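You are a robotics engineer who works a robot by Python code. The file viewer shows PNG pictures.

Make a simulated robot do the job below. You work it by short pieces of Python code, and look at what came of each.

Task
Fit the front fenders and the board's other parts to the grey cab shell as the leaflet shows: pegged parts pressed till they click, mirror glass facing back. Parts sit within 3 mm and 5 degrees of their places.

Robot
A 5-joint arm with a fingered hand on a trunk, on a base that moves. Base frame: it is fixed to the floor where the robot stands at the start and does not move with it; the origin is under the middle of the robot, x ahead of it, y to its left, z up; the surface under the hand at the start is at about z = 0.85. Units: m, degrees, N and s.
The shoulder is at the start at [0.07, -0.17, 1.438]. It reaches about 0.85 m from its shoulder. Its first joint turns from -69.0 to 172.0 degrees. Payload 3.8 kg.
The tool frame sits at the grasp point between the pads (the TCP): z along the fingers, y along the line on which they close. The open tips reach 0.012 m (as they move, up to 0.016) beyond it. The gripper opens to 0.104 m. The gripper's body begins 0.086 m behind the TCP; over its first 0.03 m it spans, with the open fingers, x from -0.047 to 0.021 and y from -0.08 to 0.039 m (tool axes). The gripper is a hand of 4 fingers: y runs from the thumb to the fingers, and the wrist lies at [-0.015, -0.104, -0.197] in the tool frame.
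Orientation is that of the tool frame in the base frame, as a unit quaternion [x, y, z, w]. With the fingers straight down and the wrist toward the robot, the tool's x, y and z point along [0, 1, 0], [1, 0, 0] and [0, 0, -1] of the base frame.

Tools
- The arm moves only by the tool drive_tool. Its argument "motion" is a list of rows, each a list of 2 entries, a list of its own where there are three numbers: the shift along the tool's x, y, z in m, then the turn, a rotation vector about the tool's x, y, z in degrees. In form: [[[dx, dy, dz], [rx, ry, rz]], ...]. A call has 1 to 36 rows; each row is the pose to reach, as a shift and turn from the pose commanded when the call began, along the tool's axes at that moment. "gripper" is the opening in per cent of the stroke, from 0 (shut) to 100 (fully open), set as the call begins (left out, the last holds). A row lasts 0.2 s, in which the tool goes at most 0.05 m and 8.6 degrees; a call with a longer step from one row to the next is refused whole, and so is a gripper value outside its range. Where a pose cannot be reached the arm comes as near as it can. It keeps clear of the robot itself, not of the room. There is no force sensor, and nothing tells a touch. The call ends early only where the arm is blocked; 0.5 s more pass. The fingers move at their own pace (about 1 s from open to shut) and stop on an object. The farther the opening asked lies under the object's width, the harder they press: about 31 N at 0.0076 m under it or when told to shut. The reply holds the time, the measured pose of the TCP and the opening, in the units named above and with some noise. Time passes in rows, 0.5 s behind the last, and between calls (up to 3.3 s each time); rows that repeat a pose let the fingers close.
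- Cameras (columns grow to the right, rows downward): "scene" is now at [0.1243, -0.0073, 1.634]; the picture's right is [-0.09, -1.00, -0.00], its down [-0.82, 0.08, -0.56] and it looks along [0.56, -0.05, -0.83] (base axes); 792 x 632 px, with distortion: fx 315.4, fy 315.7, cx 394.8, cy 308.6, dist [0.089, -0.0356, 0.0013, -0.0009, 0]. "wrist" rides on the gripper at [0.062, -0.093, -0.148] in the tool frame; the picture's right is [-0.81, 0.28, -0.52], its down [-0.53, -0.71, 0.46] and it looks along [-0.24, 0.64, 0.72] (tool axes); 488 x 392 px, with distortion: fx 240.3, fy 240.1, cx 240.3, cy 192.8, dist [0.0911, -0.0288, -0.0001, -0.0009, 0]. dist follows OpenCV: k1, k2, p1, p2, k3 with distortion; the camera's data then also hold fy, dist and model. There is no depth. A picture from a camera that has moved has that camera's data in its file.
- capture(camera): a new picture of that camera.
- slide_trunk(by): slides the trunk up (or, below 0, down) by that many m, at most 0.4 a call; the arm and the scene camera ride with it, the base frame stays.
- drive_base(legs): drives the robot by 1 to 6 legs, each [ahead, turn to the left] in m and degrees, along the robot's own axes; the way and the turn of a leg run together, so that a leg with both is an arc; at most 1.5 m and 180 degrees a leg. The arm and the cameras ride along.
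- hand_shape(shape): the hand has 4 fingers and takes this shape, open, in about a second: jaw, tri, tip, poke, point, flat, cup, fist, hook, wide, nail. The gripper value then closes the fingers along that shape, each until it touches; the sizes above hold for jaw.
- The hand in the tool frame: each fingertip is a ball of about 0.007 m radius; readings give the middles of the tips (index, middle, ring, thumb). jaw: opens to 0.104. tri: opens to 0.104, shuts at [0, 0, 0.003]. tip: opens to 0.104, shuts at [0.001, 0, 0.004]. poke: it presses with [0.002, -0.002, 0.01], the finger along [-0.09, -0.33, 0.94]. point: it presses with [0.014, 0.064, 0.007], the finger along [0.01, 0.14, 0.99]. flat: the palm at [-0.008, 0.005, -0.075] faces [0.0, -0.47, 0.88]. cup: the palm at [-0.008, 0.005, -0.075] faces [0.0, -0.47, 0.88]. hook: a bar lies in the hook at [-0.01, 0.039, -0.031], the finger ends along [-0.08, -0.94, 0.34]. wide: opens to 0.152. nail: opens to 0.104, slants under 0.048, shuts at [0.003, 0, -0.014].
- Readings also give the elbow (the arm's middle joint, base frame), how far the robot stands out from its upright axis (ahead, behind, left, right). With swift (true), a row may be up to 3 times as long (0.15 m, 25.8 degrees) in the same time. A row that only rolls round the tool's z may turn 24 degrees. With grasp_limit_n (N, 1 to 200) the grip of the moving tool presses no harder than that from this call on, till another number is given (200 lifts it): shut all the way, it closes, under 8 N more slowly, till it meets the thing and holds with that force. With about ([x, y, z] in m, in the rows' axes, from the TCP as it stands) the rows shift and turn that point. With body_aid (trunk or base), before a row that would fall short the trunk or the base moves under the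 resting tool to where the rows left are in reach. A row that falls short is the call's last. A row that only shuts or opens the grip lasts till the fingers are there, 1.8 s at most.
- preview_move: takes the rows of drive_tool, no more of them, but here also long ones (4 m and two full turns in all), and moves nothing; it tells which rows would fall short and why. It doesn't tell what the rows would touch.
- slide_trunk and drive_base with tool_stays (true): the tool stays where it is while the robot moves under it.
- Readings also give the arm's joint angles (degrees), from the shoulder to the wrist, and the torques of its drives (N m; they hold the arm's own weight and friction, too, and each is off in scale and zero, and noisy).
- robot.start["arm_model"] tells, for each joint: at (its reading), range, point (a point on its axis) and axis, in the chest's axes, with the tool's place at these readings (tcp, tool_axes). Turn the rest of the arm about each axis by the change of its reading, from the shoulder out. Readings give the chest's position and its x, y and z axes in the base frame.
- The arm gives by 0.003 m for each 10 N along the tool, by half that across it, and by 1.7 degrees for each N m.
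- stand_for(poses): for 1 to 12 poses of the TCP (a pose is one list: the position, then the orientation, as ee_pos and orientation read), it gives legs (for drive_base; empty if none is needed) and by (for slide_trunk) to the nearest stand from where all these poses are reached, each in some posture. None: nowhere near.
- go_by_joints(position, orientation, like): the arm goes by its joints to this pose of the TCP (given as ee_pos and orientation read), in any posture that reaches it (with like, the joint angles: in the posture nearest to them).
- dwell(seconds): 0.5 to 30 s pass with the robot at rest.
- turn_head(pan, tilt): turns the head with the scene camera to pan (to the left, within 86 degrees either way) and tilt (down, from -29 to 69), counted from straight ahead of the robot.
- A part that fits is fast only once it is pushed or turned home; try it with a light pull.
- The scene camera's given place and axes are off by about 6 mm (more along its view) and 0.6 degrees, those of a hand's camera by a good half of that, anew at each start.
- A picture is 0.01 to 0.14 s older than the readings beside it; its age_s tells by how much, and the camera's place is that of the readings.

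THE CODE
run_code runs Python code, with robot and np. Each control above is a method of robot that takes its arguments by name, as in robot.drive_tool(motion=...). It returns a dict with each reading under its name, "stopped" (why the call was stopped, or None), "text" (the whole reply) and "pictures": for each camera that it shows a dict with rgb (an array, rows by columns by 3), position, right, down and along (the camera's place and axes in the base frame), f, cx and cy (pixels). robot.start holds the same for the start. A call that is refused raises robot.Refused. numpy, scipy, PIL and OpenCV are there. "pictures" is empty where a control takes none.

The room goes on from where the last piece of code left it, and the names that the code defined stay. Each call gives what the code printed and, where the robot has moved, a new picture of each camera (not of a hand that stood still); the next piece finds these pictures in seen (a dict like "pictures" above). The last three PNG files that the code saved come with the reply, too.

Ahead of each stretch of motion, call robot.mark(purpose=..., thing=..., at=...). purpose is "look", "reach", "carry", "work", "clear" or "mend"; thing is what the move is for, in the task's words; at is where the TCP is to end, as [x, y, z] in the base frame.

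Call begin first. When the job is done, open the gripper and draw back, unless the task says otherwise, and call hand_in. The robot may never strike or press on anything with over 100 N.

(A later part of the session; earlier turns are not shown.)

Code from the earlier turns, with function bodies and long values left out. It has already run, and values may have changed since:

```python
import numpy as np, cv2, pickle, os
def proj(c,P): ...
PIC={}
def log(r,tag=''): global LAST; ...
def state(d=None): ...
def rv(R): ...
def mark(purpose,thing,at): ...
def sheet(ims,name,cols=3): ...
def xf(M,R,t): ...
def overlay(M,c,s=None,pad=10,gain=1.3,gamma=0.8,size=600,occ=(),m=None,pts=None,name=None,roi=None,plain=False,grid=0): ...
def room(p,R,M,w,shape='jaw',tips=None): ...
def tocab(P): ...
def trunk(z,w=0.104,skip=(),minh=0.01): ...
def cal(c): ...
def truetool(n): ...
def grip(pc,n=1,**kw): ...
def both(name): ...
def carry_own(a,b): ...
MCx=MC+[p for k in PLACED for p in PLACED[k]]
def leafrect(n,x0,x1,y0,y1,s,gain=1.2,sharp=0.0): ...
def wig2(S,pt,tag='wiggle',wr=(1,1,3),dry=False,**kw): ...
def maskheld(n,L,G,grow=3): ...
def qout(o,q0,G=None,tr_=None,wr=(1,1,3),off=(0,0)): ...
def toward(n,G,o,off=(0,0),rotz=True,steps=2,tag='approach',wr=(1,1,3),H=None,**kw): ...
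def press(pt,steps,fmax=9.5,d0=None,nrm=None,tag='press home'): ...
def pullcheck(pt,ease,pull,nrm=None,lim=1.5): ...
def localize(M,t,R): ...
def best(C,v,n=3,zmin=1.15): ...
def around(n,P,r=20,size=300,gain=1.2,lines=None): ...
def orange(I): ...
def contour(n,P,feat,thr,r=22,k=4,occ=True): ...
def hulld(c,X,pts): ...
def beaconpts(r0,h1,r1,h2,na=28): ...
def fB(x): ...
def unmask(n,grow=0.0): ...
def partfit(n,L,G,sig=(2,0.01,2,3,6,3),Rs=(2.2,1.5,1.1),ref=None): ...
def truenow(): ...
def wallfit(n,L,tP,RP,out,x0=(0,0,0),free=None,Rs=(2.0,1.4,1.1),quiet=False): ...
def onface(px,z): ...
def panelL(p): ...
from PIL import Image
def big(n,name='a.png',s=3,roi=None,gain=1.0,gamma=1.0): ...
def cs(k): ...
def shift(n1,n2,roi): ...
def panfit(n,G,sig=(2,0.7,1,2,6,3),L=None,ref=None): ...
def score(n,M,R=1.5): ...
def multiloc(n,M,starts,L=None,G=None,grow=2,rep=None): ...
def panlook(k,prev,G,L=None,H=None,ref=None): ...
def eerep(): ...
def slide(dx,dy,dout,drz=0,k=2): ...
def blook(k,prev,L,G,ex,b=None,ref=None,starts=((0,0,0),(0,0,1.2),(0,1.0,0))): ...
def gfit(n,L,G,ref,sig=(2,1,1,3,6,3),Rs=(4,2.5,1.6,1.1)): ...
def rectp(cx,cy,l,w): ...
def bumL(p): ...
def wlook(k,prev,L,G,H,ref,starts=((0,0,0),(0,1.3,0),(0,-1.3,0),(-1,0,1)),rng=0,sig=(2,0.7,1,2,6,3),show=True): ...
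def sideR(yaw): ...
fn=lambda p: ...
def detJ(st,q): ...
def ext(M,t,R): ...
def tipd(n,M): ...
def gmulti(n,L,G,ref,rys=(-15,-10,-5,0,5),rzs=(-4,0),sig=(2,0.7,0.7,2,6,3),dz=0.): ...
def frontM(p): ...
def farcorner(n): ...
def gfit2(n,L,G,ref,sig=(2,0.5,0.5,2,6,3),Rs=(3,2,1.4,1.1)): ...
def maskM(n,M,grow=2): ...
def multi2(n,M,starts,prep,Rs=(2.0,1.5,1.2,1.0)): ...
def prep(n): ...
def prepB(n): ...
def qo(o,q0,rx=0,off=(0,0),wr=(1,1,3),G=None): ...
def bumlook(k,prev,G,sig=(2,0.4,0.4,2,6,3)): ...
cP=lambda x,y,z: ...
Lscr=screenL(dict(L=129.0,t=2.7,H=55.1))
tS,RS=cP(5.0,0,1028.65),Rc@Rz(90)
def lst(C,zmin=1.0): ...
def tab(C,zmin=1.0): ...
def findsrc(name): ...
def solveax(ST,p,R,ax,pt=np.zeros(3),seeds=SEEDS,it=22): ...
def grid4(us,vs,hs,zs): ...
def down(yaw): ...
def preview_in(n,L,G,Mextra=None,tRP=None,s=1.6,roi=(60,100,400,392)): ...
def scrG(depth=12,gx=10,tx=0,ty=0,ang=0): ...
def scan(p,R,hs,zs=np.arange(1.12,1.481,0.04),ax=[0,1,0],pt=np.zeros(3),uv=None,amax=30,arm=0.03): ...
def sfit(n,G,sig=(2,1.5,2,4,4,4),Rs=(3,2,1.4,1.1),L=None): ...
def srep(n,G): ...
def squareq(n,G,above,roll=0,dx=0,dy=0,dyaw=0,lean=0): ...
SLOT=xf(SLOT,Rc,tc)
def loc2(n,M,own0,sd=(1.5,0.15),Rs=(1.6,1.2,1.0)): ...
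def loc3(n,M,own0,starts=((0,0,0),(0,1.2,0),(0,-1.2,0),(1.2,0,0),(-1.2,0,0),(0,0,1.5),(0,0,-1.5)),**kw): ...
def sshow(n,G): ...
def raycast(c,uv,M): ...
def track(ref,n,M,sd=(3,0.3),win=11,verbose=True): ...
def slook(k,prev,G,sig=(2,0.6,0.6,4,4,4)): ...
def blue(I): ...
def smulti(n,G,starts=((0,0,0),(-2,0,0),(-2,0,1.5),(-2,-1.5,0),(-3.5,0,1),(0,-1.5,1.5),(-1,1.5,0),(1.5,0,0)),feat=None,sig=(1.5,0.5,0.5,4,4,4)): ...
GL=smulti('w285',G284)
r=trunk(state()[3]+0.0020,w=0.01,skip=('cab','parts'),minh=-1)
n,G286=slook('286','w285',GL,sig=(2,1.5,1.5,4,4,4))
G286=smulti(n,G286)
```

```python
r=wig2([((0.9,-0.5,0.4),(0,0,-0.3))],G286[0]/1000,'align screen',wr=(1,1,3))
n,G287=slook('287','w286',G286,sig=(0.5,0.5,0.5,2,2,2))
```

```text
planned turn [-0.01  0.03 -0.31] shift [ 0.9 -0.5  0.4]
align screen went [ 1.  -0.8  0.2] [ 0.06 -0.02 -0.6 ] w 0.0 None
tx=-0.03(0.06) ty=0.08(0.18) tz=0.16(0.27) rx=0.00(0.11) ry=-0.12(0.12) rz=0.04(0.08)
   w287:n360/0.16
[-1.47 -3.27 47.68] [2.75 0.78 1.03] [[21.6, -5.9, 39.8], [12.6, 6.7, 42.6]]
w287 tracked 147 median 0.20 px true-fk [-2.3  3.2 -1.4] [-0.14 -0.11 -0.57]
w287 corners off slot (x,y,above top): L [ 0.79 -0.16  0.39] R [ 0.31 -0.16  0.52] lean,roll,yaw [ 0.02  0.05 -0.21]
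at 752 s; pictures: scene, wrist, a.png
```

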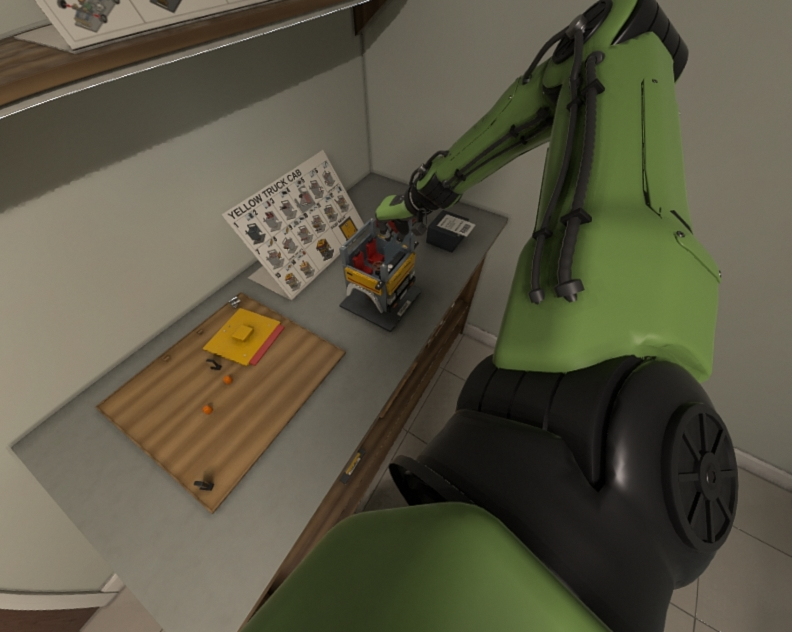

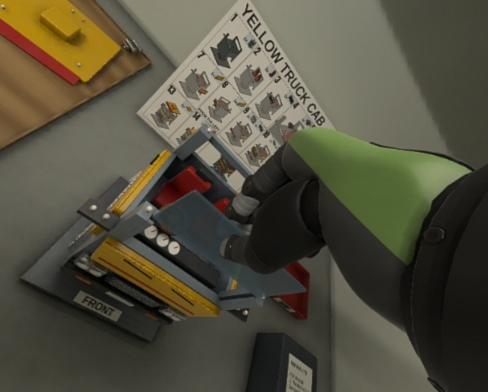

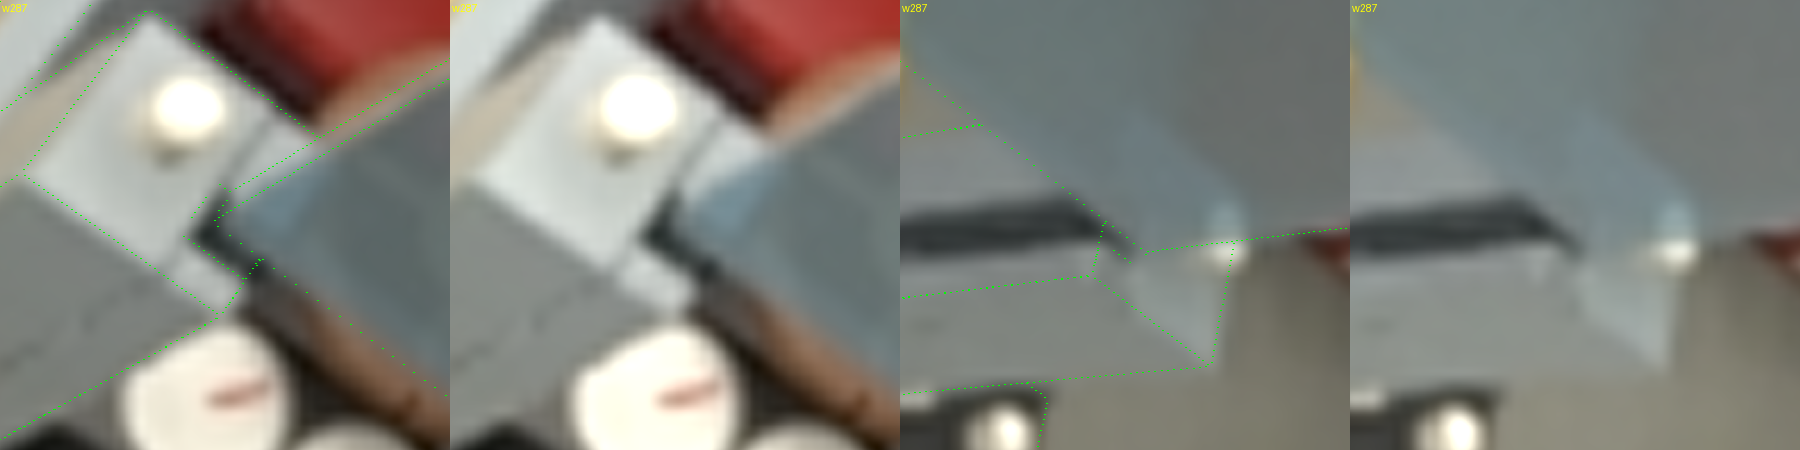

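```python
r=log(robot.slide_trunk(by=-0.003),'trunk'); print(state())
n,G288=slook('288','w287',G287,sig=(0.5,1,1,2,2,2))
```

```text
[  0.0237   0.0185 -12.6494   1.4422]
tx=0.18(0.06) ty=-0.34(0.21) tz=-0.33(0.32) rx=1.02(0.13) ry=-1.19(0.13) rz=-0.55(0.09)
   w288:n388/0.25
[-2.23 -4.38 47.26] [ 3.76 -0.43  0.52] [[21.4, -6.3, 39.9], [12.4, 6.3, 42.2]]
w288 tracked 143 median 0.18 px true-fk [-1.2  2.4 -1. ] [-0.13 -0.21 -0.65]
w288 corners off slot (x,y,above top): L [-1.33 -1.39 -3.19] R [-1.26 -1.36 -0.23] lean,roll,yaw [1.12 1.32 0.02]
at 753 s; pictures: scene, wrist, a.png
```

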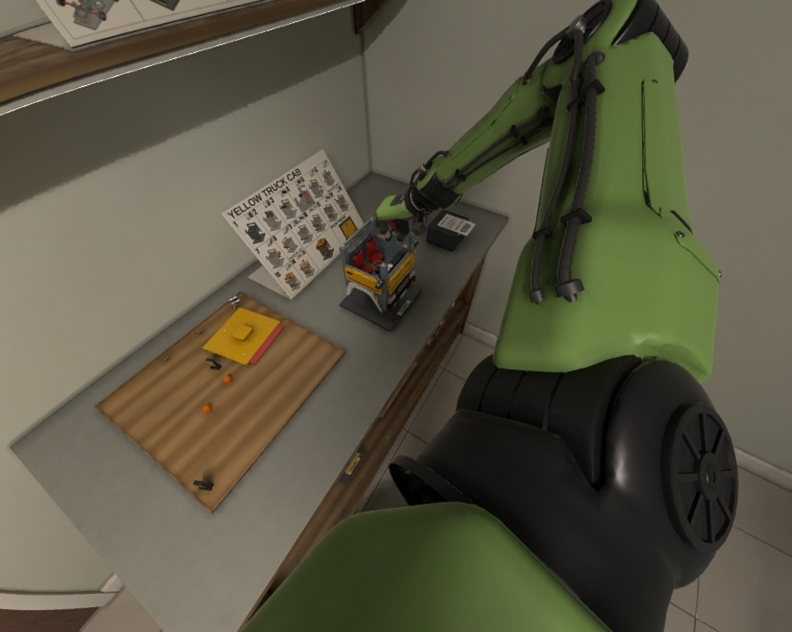

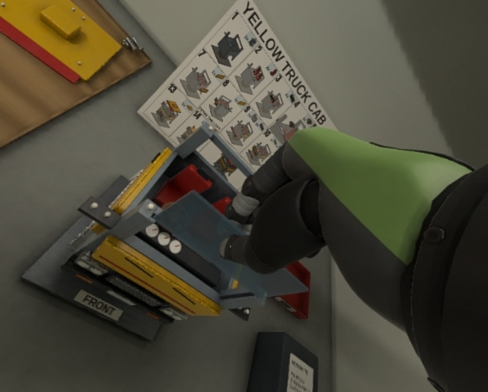

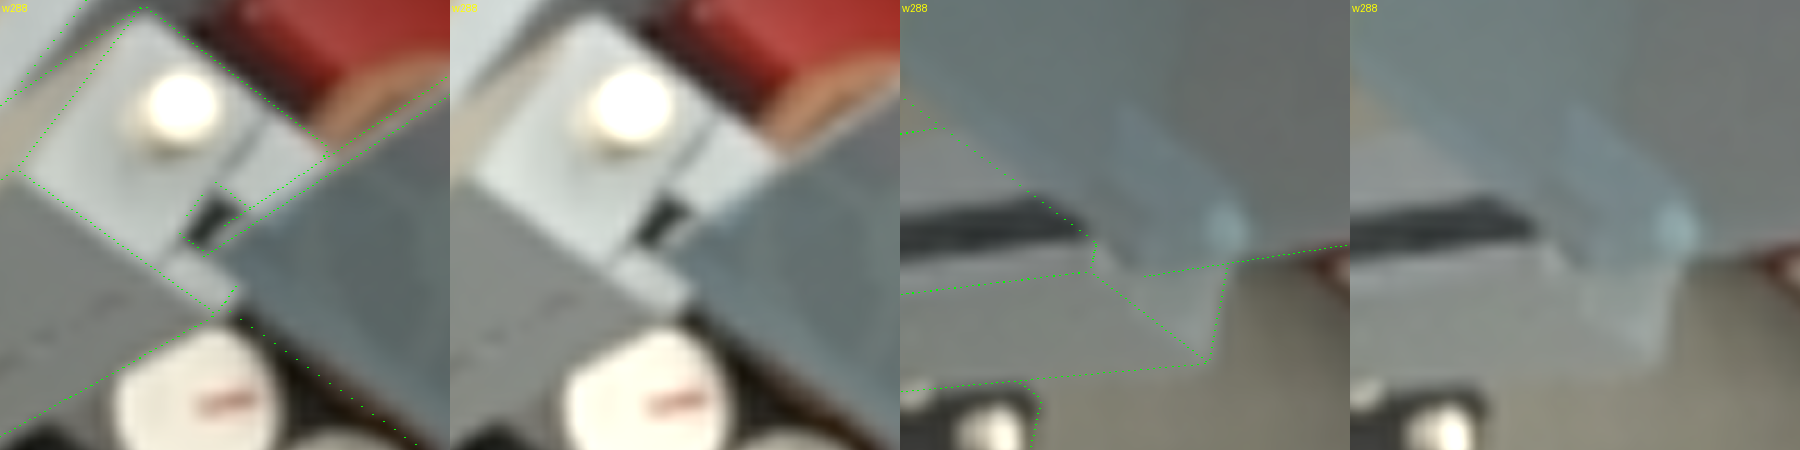

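```python
G288=smulti('w288',G288); sshow('w288',G288)
for k in ('w286','w287','w288'):
    p,R=truetool(k); print(k,tocab(p*1000).round(2),rv(R@truetool('w286')[1].T).round(2))
```

```text
score 98 227 [-2.75 -3.26 47.77] [ 2.96 -0.83  1.07]
w288 corners off slot (x,y,above top): L [ 0.24 -2.01 -3.96] R [-0.54 -1.95 -0.12] lean,roll,yaw [ 0.21  1.7  -0.35]
score 92 227 [-2.75 -3.26 47.77] [ 2.95 -0.84  1.07]
w288 corners off slot (x,y,above top): L [ 0.24 -2.01 -3.96] R [-0.54 -1.95 -0.11] lean,roll,yaw [ 0.2   1.71 -0.35]
score 78 226 [-2.21 -4.38 47.23] [ 3.74 -0.42  0.51]
w288 corners off slot (x,y,above top): L [-1.35 -1.36 -3.15] R [-1.26 -1.33 -0.21] lean,roll,yaw [1.1  1.31 0.03]
w286 [   5.08   12.94 1130.81] [0. 0. 0.]
w287 [   6.57   12.32 1131.3 ] [ 0.    0.01 -0.51]
w288 [   5.84   11.8  1128.59] [-0.03  0.02 -0.52]
at 753 s; pictures: a.png
```

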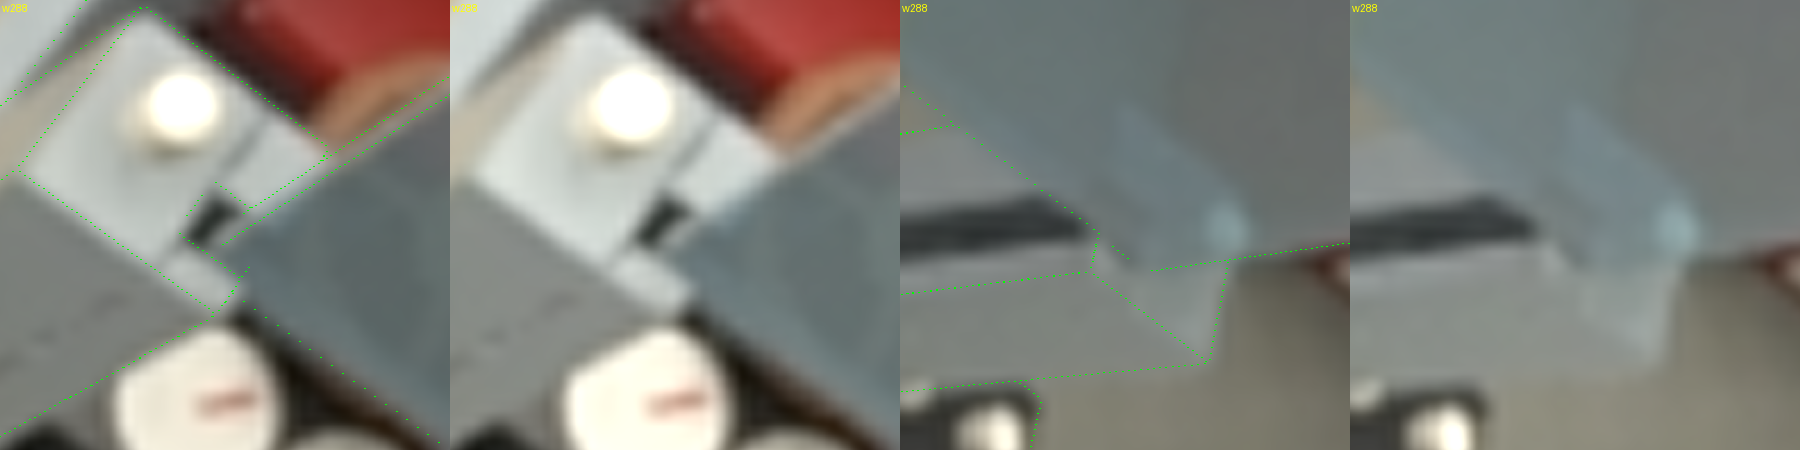

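```python
r=wig2([((0.4,2.0,0.0),(0,0,0.15))],G288[0]/1000,'align screen',wr=(1,1,3))
n,G289=slook('289','w288',G288,sig=(0.5,1,1,2,2,2))
G289=smulti(n,G289); sshow(n,G289)
```

```text
planned turn [ 0.02 -0.03  0.16] shift [ 0.4  2.  -0. ]
align screen went [ 0.4  1.5 -0.1] [-0.08 -0.04 -0.06] w 0.0 None
tx=-0.04(0.06) ty=-0.06(0.21) tz=-0.05(0.31) rx=0.08(0.12) ry=0.56(0.13) rz=-0.28(0.09)
   w289:n364/0.17
[-2.37 -3.38 47.74] [ 3.05 -0.29  0.77] [[21.8, -5.8, 40.1], [12.7, 6.8, 42.6]]
w289 tracked 139 median 0.18 px true-fk [-1.1  2.7 -1.1] [-0.05 -0.17 -0.57]
w289 corners off slot (x,y,above top): L [ 0.22  0.32 -3.57] R [ 0.14  0.34 -0.98] lean,roll,yaw [ 0.38  1.15 -0.04]
score 102 238 [-2.37 -3.35 47.72] [ 3.01 -0.28  0.79]
w289 corners off slot (x,y,above top): L [ 0.25  0.33 -3.54] R [ 0.16  0.36 -0.97] lean,roll,yaw [ 0.34  1.14 -0.05]
score 101 239 [-2.39 -3.34 47.76] [ 3.04 -0.29  0.79]
w289 corners off slot (x,y,above top): L [ 0.27  0.3  -3.58] R [ 0.16  0.33 -0.99] lean,roll,yaw [ 0.36  1.15 -0.05]
score 102 237 [-2.39 -3.33 47.77] [ 3.03 -0.29  0.8 ]
w289 corners off slot (x,y,above top): L [ 0.29  0.3  -3.59] R [ 0.16  0.32 -0.99] lean,roll,yaw [ 0.36  1.16 -0.06]
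at 753 s; pictures: scene, wrist, a.png
```

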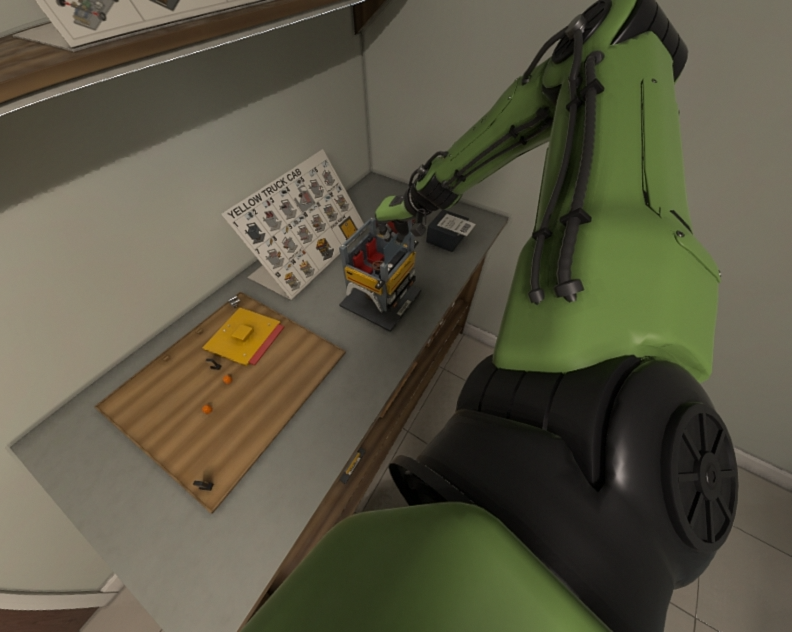

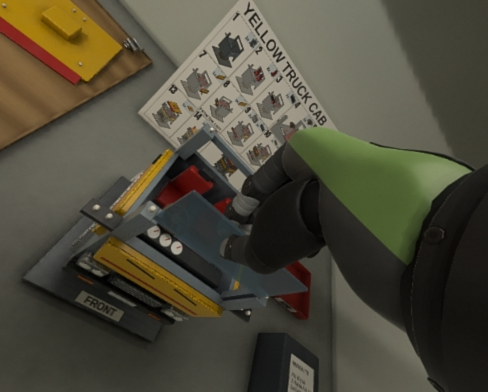

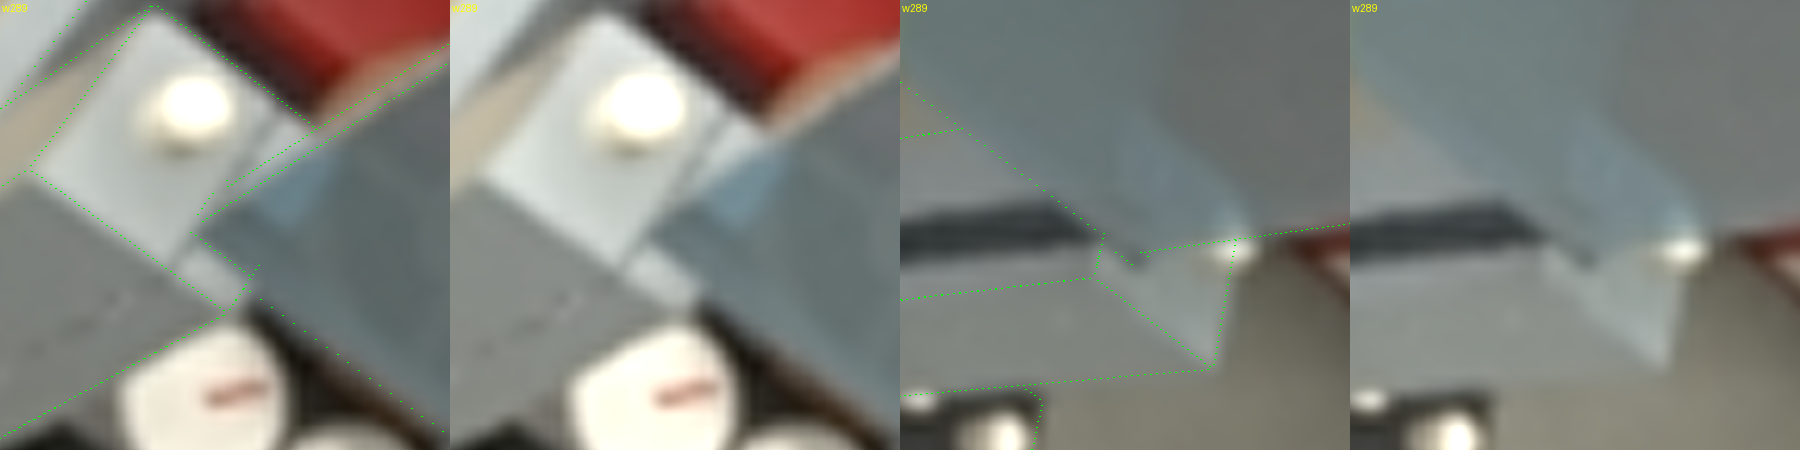

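```python
for nme in ['room','okpath','finesweep']:
    print(findsrc(nme))
mark('work','windscreen',truetool('w289')[0]-[0,0,0.054])
r=log(robot.slide_trunk(by=-0.015),'trunk'); print(state(),r['stopped'])
n,G290=slook('290','w289',G289,sig=(0.5,1,1,2,2,2))
```

```text
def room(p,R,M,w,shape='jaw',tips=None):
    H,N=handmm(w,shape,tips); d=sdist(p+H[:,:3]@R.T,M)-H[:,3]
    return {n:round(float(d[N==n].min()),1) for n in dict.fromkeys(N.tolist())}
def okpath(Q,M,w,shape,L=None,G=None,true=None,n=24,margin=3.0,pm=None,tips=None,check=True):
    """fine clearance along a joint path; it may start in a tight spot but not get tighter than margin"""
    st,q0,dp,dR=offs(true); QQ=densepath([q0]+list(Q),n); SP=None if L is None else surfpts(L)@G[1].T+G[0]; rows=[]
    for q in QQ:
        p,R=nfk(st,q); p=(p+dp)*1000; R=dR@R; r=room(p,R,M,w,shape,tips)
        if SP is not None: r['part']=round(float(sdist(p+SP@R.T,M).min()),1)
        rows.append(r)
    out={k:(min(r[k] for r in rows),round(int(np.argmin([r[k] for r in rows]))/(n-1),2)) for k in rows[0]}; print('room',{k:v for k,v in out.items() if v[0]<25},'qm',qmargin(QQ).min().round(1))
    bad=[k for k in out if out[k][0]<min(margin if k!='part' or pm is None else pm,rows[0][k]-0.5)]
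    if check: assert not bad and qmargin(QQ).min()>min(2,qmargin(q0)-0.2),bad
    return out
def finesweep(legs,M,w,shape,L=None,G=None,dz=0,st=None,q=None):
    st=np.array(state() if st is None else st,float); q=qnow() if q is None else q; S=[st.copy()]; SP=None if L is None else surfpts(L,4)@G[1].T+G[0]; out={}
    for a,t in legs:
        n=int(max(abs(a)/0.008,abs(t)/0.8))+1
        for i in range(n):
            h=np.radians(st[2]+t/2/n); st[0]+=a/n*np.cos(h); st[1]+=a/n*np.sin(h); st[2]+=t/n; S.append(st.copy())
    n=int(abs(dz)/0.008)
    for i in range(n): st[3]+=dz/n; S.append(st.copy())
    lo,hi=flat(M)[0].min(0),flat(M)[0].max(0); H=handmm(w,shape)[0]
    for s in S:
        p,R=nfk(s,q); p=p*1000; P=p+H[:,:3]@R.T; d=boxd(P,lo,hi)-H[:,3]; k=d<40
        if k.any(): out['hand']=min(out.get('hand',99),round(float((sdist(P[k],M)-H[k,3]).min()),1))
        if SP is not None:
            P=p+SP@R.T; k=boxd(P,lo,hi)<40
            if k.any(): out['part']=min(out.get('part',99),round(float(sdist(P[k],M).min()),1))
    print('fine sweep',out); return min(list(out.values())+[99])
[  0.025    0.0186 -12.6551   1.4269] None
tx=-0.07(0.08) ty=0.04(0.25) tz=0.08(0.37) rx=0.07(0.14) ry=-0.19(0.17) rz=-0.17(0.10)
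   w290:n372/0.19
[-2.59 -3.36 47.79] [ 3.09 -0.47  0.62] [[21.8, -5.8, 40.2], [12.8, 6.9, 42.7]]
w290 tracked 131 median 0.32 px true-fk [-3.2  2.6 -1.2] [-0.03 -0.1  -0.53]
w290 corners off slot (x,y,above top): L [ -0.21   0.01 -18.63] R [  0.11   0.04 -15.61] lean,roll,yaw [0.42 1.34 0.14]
at 754 s; pictures: scene, wrist, a.png
```

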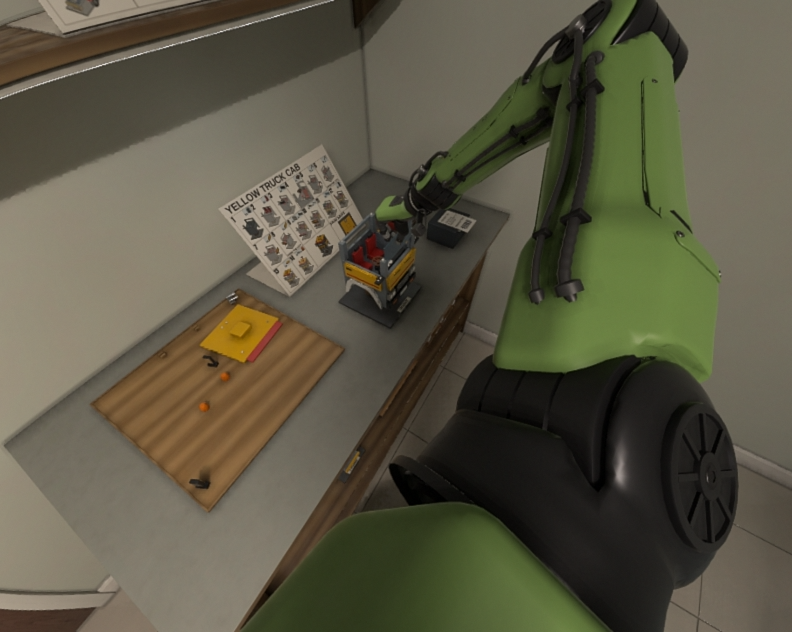

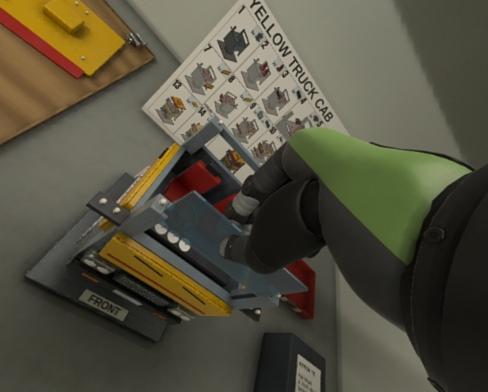

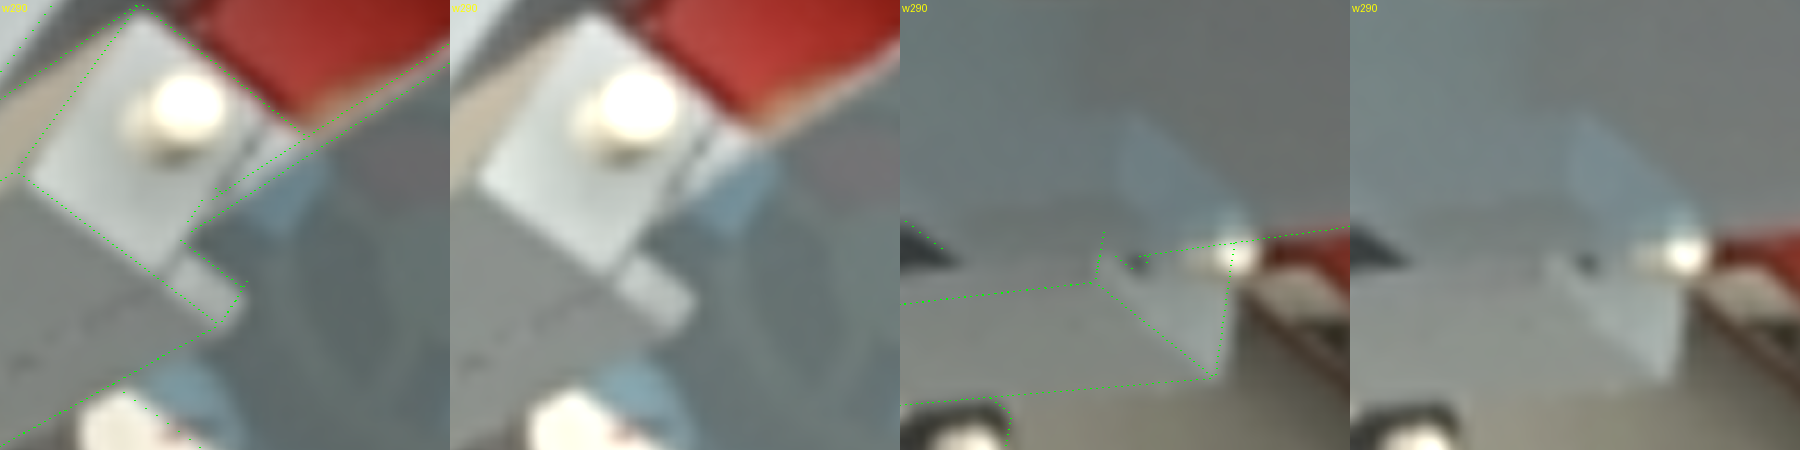

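```python
p,R=truetool('w290'); rr=room(p*1000-[0,0,40],R,MCx,0.003,'tri'); print(rr)
assert min(rr.values())>3
r=log(robot.slide_trunk(by=-0.039),'trunk'); print(state(),r['stopped'],r['text'].split('\n')[7])
n,G291=slook('291','w290',G290,sig=(0.5,1,1,2,2,2))
```

```text
{'index': 26.4, 'middle': 36.1, 'ring': 55.1, 'thumb': 33.5, 'palm': 57.7, 'wrist': 102.6, 'cam': 136.4}
[  0.024    0.0186 -12.6608   1.3888] None joint torques: [10.7, 5.7, -0.67, -2.44, 0.12, 0.23, 0.22]
tx=-1.47(0.16) ty=-0.54(0.39) tz=-0.12(0.58) rx=-0.03(0.23) ry=0.54(0.23) rz=0.57(0.14)
   w291:n302/0.33
[-3.62 -3.9  47.7 ] [3.06 0.09 1.17] [[23.3, -6.2, 39.7], [14.2, 6.4, 42.3]]
w291 tracked 127 median 0.65 px true-fk [-1.6  2.  -1.2] [ 0.   -0.16 -0.59]
w291 corners off slot (x,y,above top): L [ -0.11  -1.44 -56.13] R [ -1.01  -1.43 -54.63] lean,roll,yaw [ 0.25  0.66 -0.4 ]
at 755 s; pictures: scene, wrist, a.png
```

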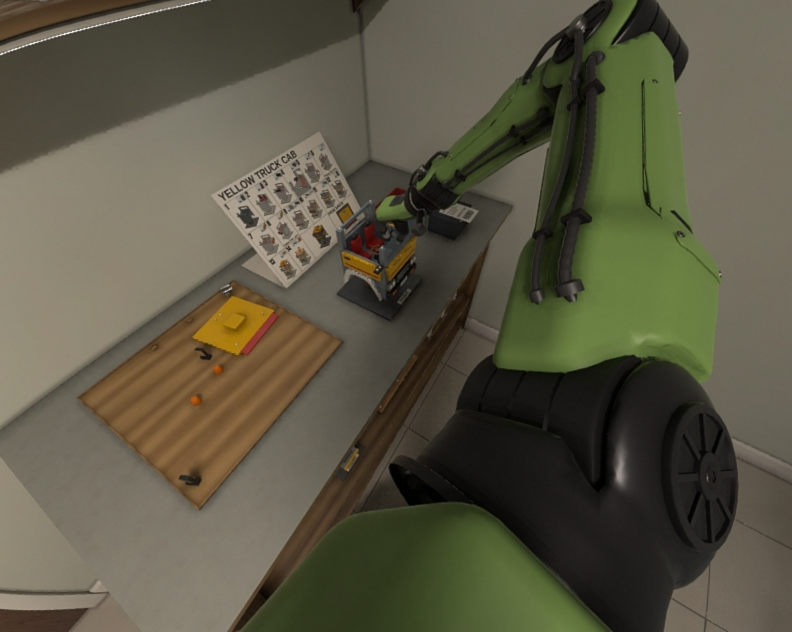

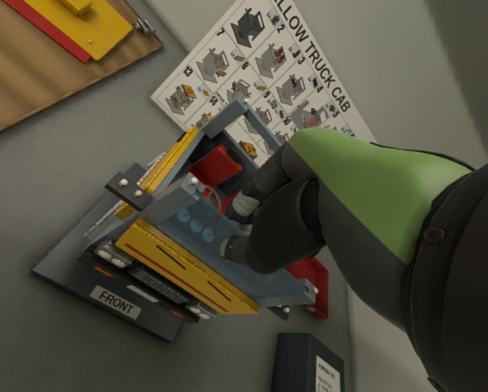

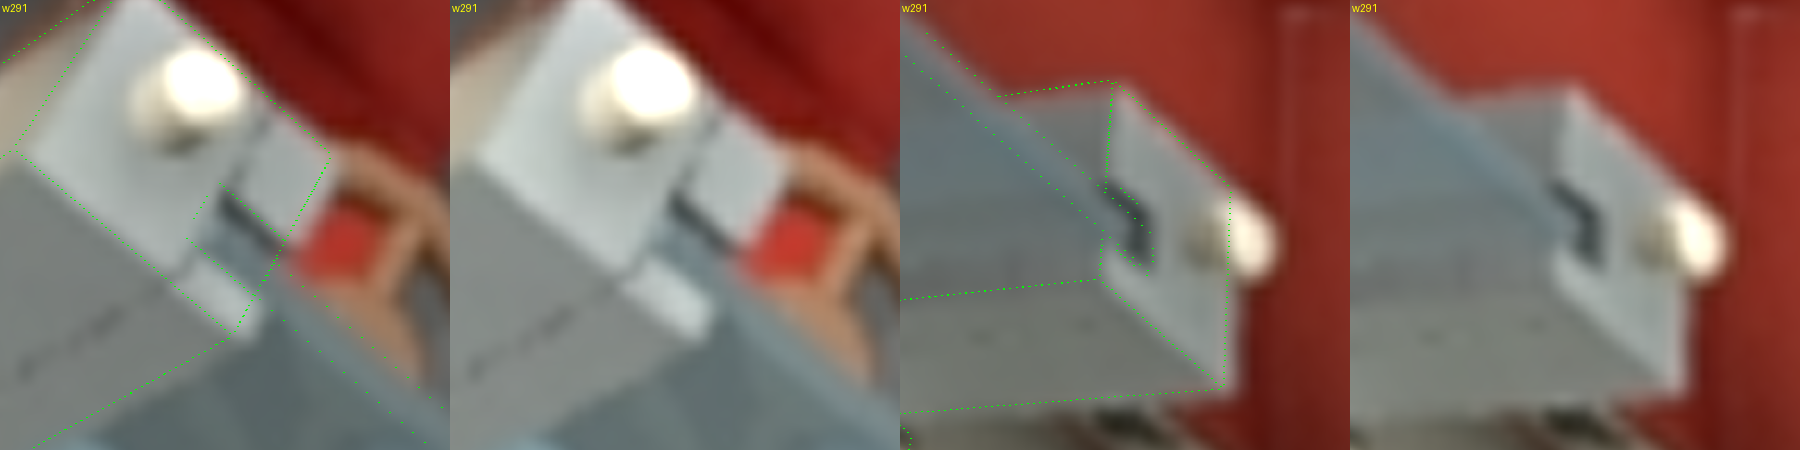

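```python
r=log(robot.slide_trunk(by=-0.0025),'trunk'); print(state(),r['stopped'],r['text'].split('\n')[7])
both('292'); n='w292'; PIC[n]['own']=carry_own('w291',n); unmask(n,-1)
maskheld(n,Lscr,G291,grow=2)
print(findsrc('multiloc')); print(findsrc('locate'))
```

```text
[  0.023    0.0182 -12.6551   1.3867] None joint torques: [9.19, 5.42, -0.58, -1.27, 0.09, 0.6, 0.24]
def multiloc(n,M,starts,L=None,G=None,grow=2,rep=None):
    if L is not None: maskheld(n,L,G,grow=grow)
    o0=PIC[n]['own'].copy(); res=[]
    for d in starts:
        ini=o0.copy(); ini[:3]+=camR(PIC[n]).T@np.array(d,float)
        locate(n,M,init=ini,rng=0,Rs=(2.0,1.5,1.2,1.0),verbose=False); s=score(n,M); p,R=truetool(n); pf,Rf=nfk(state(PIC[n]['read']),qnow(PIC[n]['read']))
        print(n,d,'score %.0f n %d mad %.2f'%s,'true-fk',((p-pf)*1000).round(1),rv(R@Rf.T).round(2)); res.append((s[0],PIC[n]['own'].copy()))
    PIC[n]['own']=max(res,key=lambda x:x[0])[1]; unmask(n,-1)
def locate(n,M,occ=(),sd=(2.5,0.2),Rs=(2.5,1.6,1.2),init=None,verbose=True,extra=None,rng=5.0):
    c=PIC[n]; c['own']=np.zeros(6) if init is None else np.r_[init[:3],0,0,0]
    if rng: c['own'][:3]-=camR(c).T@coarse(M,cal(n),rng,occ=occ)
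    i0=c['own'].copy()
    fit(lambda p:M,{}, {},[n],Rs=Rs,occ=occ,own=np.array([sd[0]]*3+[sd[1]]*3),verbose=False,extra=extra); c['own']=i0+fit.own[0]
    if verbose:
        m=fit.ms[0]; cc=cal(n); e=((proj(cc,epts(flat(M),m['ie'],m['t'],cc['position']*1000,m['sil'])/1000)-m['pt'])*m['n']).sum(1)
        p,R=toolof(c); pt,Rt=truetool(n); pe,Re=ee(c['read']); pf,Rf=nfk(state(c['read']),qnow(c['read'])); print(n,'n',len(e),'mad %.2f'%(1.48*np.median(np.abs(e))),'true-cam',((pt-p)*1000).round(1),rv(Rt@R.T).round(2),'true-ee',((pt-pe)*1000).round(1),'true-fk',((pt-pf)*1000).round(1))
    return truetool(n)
at 756 s; pictures: scene, wrist
```

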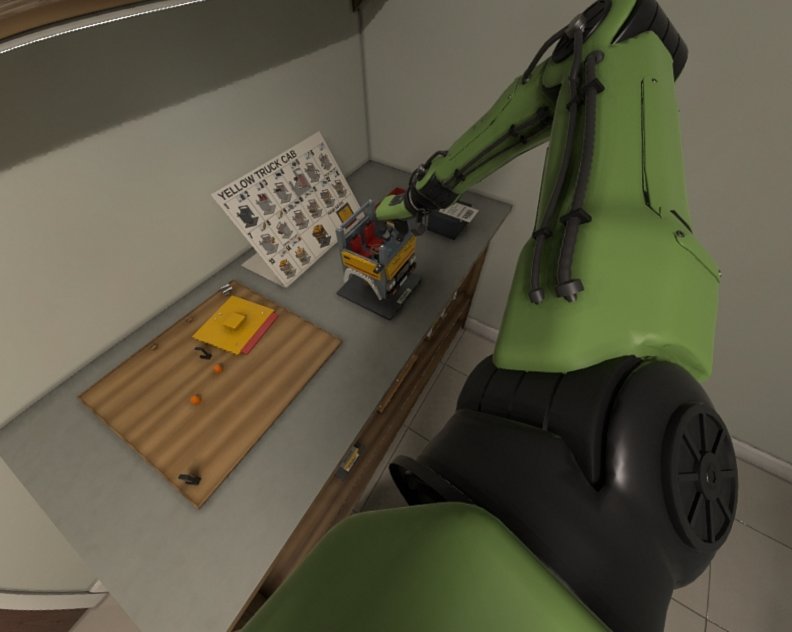

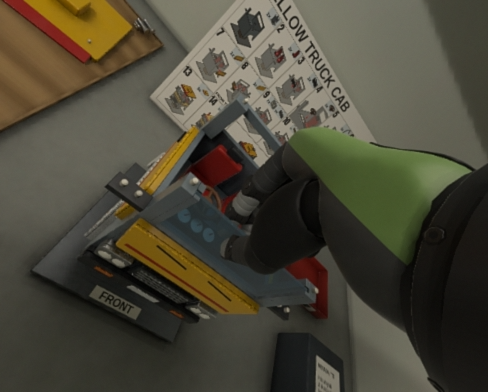

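```python
multiloc('w292',MCx+SLOT,[(0,0,0),(0,0,1),(1,0,1),(-1,0,1),(0,1,1),(0,-1,1)],Lscr,G291)
n='w292'; c=cal(n); ims=[]
for y in (63,-63):
    uv=proj(c,cP(5,y,1084.7)[None]/1000)[0]; roi=(int(uv[0]-18),int(uv[1]-18),int(uv[0]+18),int(uv[1]+18))
    ims+=[overlay(MCx[:12]+SLOT+xf(Lscr,RS,tS),n,size=450,gain=1.6,roi=roi),overlay(MCx[:12],n,size=450,gain=1.8,roi=roi,plain=True)]
sheet(ims,'/workdir/a.png',4)
print(findsrc('force')); print(findsrc('pullcheck')); print(findsrc('press'))
```

```text
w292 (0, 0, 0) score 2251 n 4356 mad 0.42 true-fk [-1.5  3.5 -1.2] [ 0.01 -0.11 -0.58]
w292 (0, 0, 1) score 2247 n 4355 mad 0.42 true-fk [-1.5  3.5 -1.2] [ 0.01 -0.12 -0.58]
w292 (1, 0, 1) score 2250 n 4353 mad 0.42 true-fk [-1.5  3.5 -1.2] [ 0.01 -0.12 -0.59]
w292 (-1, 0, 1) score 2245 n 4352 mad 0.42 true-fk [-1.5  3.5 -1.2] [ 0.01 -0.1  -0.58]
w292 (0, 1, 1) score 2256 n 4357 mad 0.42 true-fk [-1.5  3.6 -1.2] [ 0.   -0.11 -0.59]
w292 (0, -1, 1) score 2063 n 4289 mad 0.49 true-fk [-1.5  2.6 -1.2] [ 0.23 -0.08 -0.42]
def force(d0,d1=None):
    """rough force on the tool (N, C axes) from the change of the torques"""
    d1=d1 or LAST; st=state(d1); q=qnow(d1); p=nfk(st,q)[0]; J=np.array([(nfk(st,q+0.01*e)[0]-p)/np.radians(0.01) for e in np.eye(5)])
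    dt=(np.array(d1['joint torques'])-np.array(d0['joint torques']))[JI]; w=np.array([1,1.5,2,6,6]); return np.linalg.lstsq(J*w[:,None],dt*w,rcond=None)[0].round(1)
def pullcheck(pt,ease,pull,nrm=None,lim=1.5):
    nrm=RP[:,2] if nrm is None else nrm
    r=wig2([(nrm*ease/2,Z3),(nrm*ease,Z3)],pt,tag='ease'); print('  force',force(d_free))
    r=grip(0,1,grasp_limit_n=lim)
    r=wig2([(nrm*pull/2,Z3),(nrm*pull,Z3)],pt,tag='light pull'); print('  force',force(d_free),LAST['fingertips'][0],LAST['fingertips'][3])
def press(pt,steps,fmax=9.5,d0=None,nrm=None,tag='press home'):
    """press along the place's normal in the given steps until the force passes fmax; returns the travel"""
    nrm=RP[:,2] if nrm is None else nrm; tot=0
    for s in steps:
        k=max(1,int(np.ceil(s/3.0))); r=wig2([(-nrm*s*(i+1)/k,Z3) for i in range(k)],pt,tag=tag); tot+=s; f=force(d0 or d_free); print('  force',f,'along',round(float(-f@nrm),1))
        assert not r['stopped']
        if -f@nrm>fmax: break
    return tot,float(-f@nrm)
at 756 s; pictures: a.png
```

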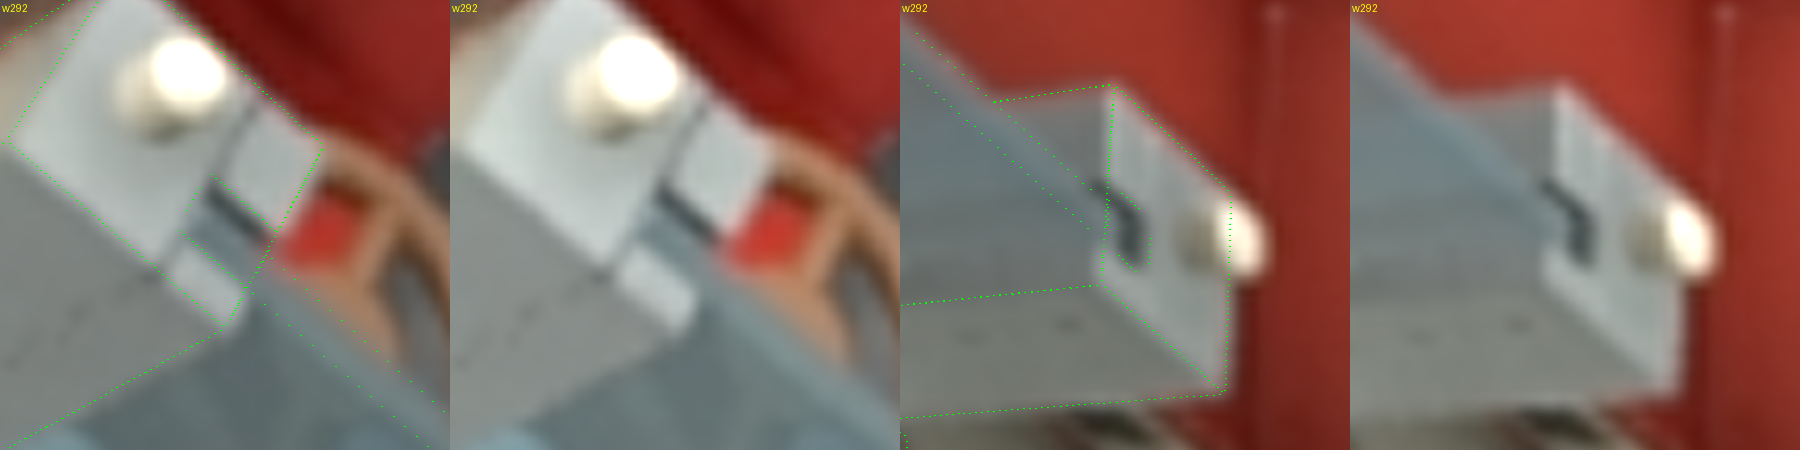

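```python
print(findsrc('leafrect'))
for k in ['w5','w4']:
    try:
        im=leafrect(k,0,450,0,315,3.4)
        print(type(im),getattr(im,'shape',None),getattr(im,'size',None))
        (Image.fromarray(im) if isinstance(im,np.ndarray) else im).save('/workdir/%s.png'%('a' if k=='w5' else 'b'))
    except Exception as e: print(e)
```

```text
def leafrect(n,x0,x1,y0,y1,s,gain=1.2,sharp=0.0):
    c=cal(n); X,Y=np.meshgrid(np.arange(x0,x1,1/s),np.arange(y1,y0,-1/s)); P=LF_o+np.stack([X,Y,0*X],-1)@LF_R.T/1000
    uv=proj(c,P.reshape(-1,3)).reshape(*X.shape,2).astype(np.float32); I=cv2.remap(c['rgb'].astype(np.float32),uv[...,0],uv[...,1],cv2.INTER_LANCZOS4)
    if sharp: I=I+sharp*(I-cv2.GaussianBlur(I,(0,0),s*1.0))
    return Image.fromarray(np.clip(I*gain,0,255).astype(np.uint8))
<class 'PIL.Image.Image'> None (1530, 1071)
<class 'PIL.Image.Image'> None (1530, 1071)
at 756 s; pictures: a.png, b.png
```

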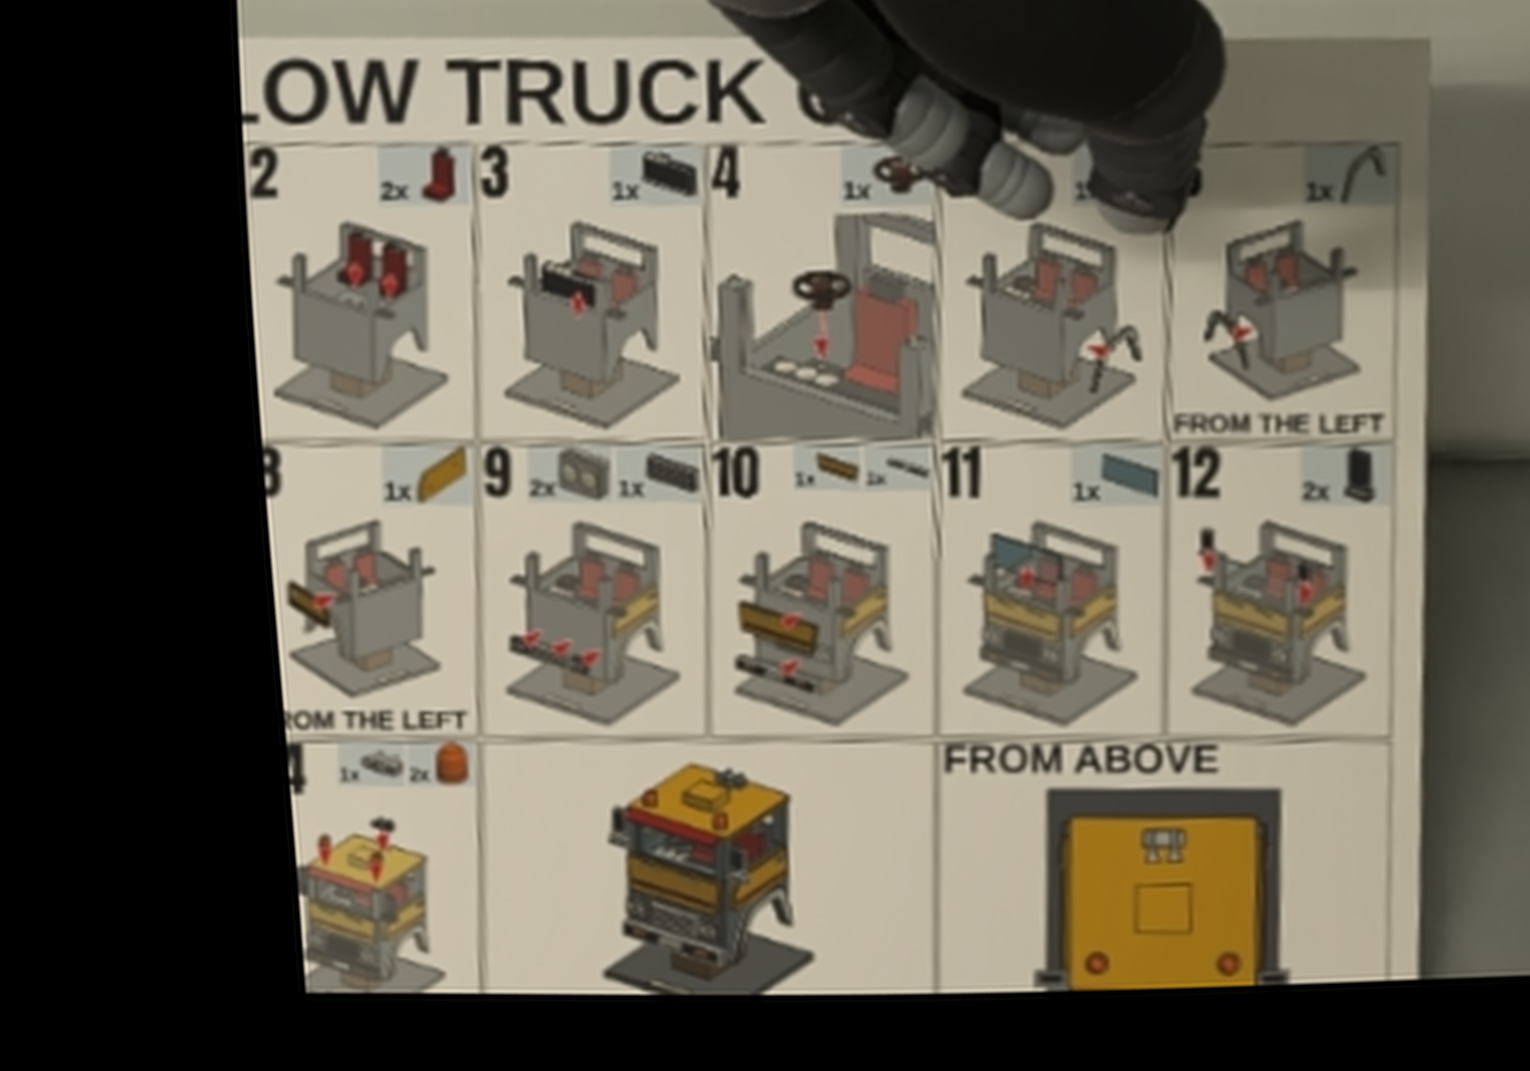

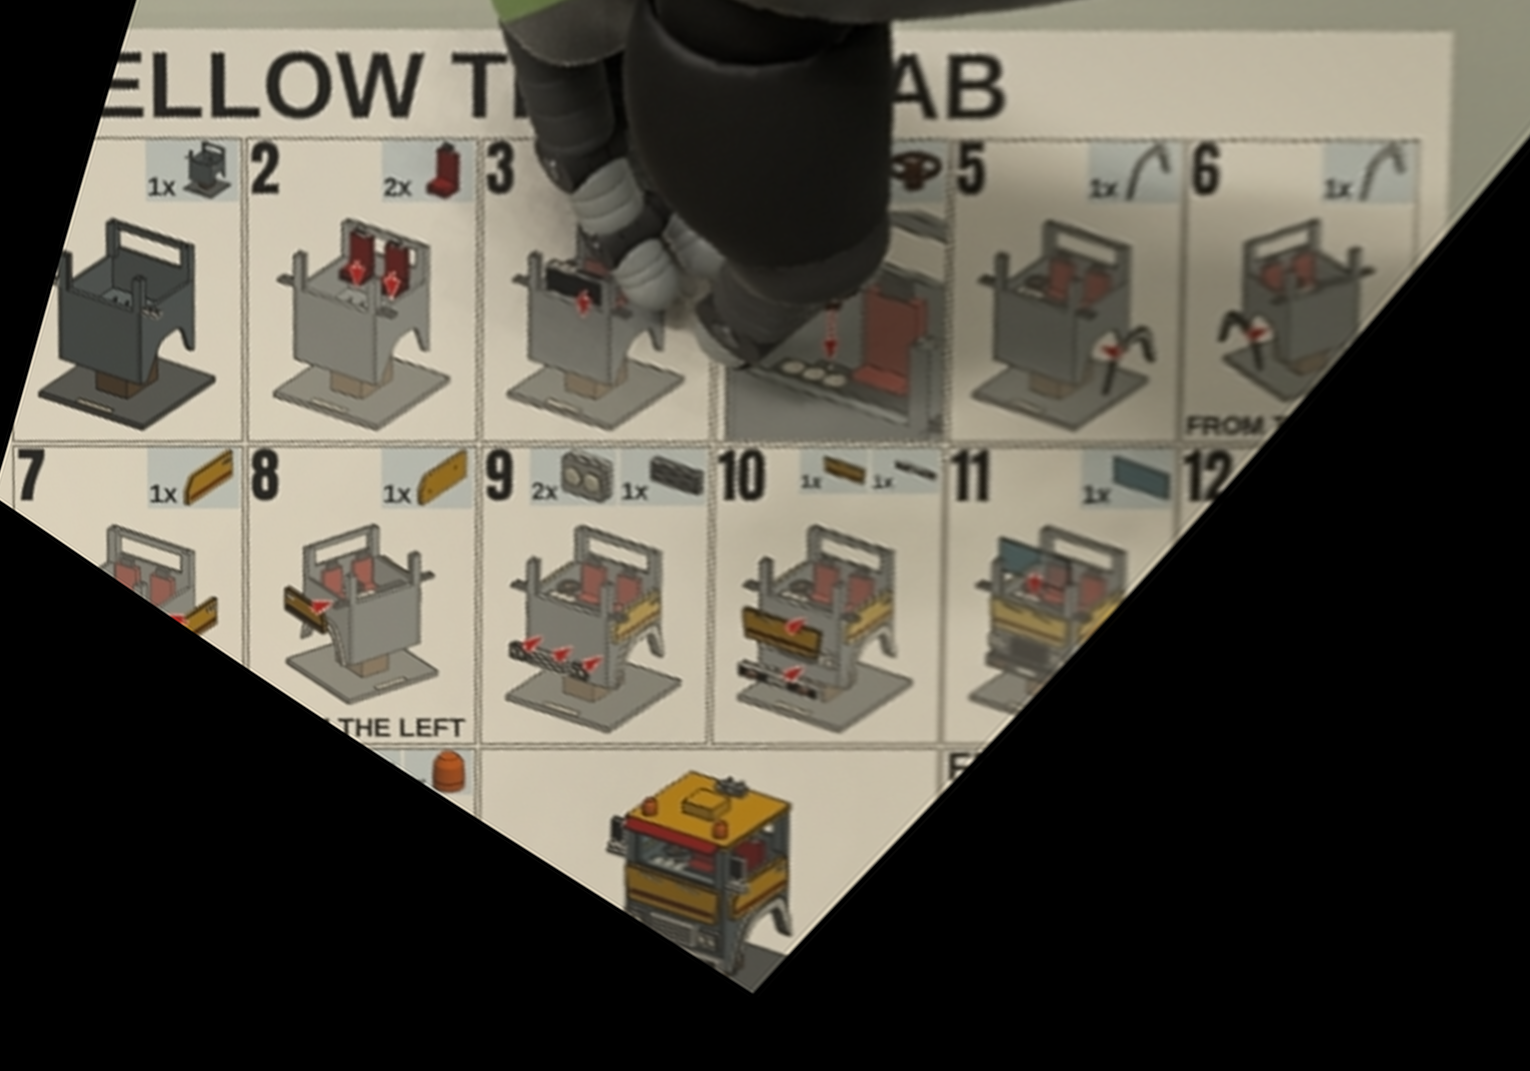

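```python
r=log(robot.slide_trunk(by=-0.002),'trunk'); print(state(),r['stopped'],r['text'].split('\n')[7])
p,R=truetool('w292'); print(room(p*1000-[0,0,4.5],R,MCx,0.03,'tri'))
mark('clear','windscreen',p+[0,0,0.075])
r=grip(25,1,grasp_limit_n=200); print(r['gripper_width'],r['text'].split('\n')[7])
both('293')
```

```text
[  0.0206   0.0201 -12.6551   1.3848] None joint torques: [6.79, 4.97, -0.57, -0.58, 0.08, 0.87, 0.22]
{'index': 26.2, 'middle': 32.2, 'ring': 53.6, 'thumb': 29.5, 'palm': 54.2, 'wrist': 98.9, 'cam': 133.1}
grip None 0.0255 [[0.0091, 0.0202, 0.0046], [-0.0088, 0.0204, 0.0038], [-0.0249, -0.0074, -0.0556], [-0.0005, -0.0215, 0.0032]]
0.0255 joint torques: [11.99, 5.25, -0.65, -2.93, 0.07, -0.05, 0.18]
at 758 s; pictures: scene, wrist
```

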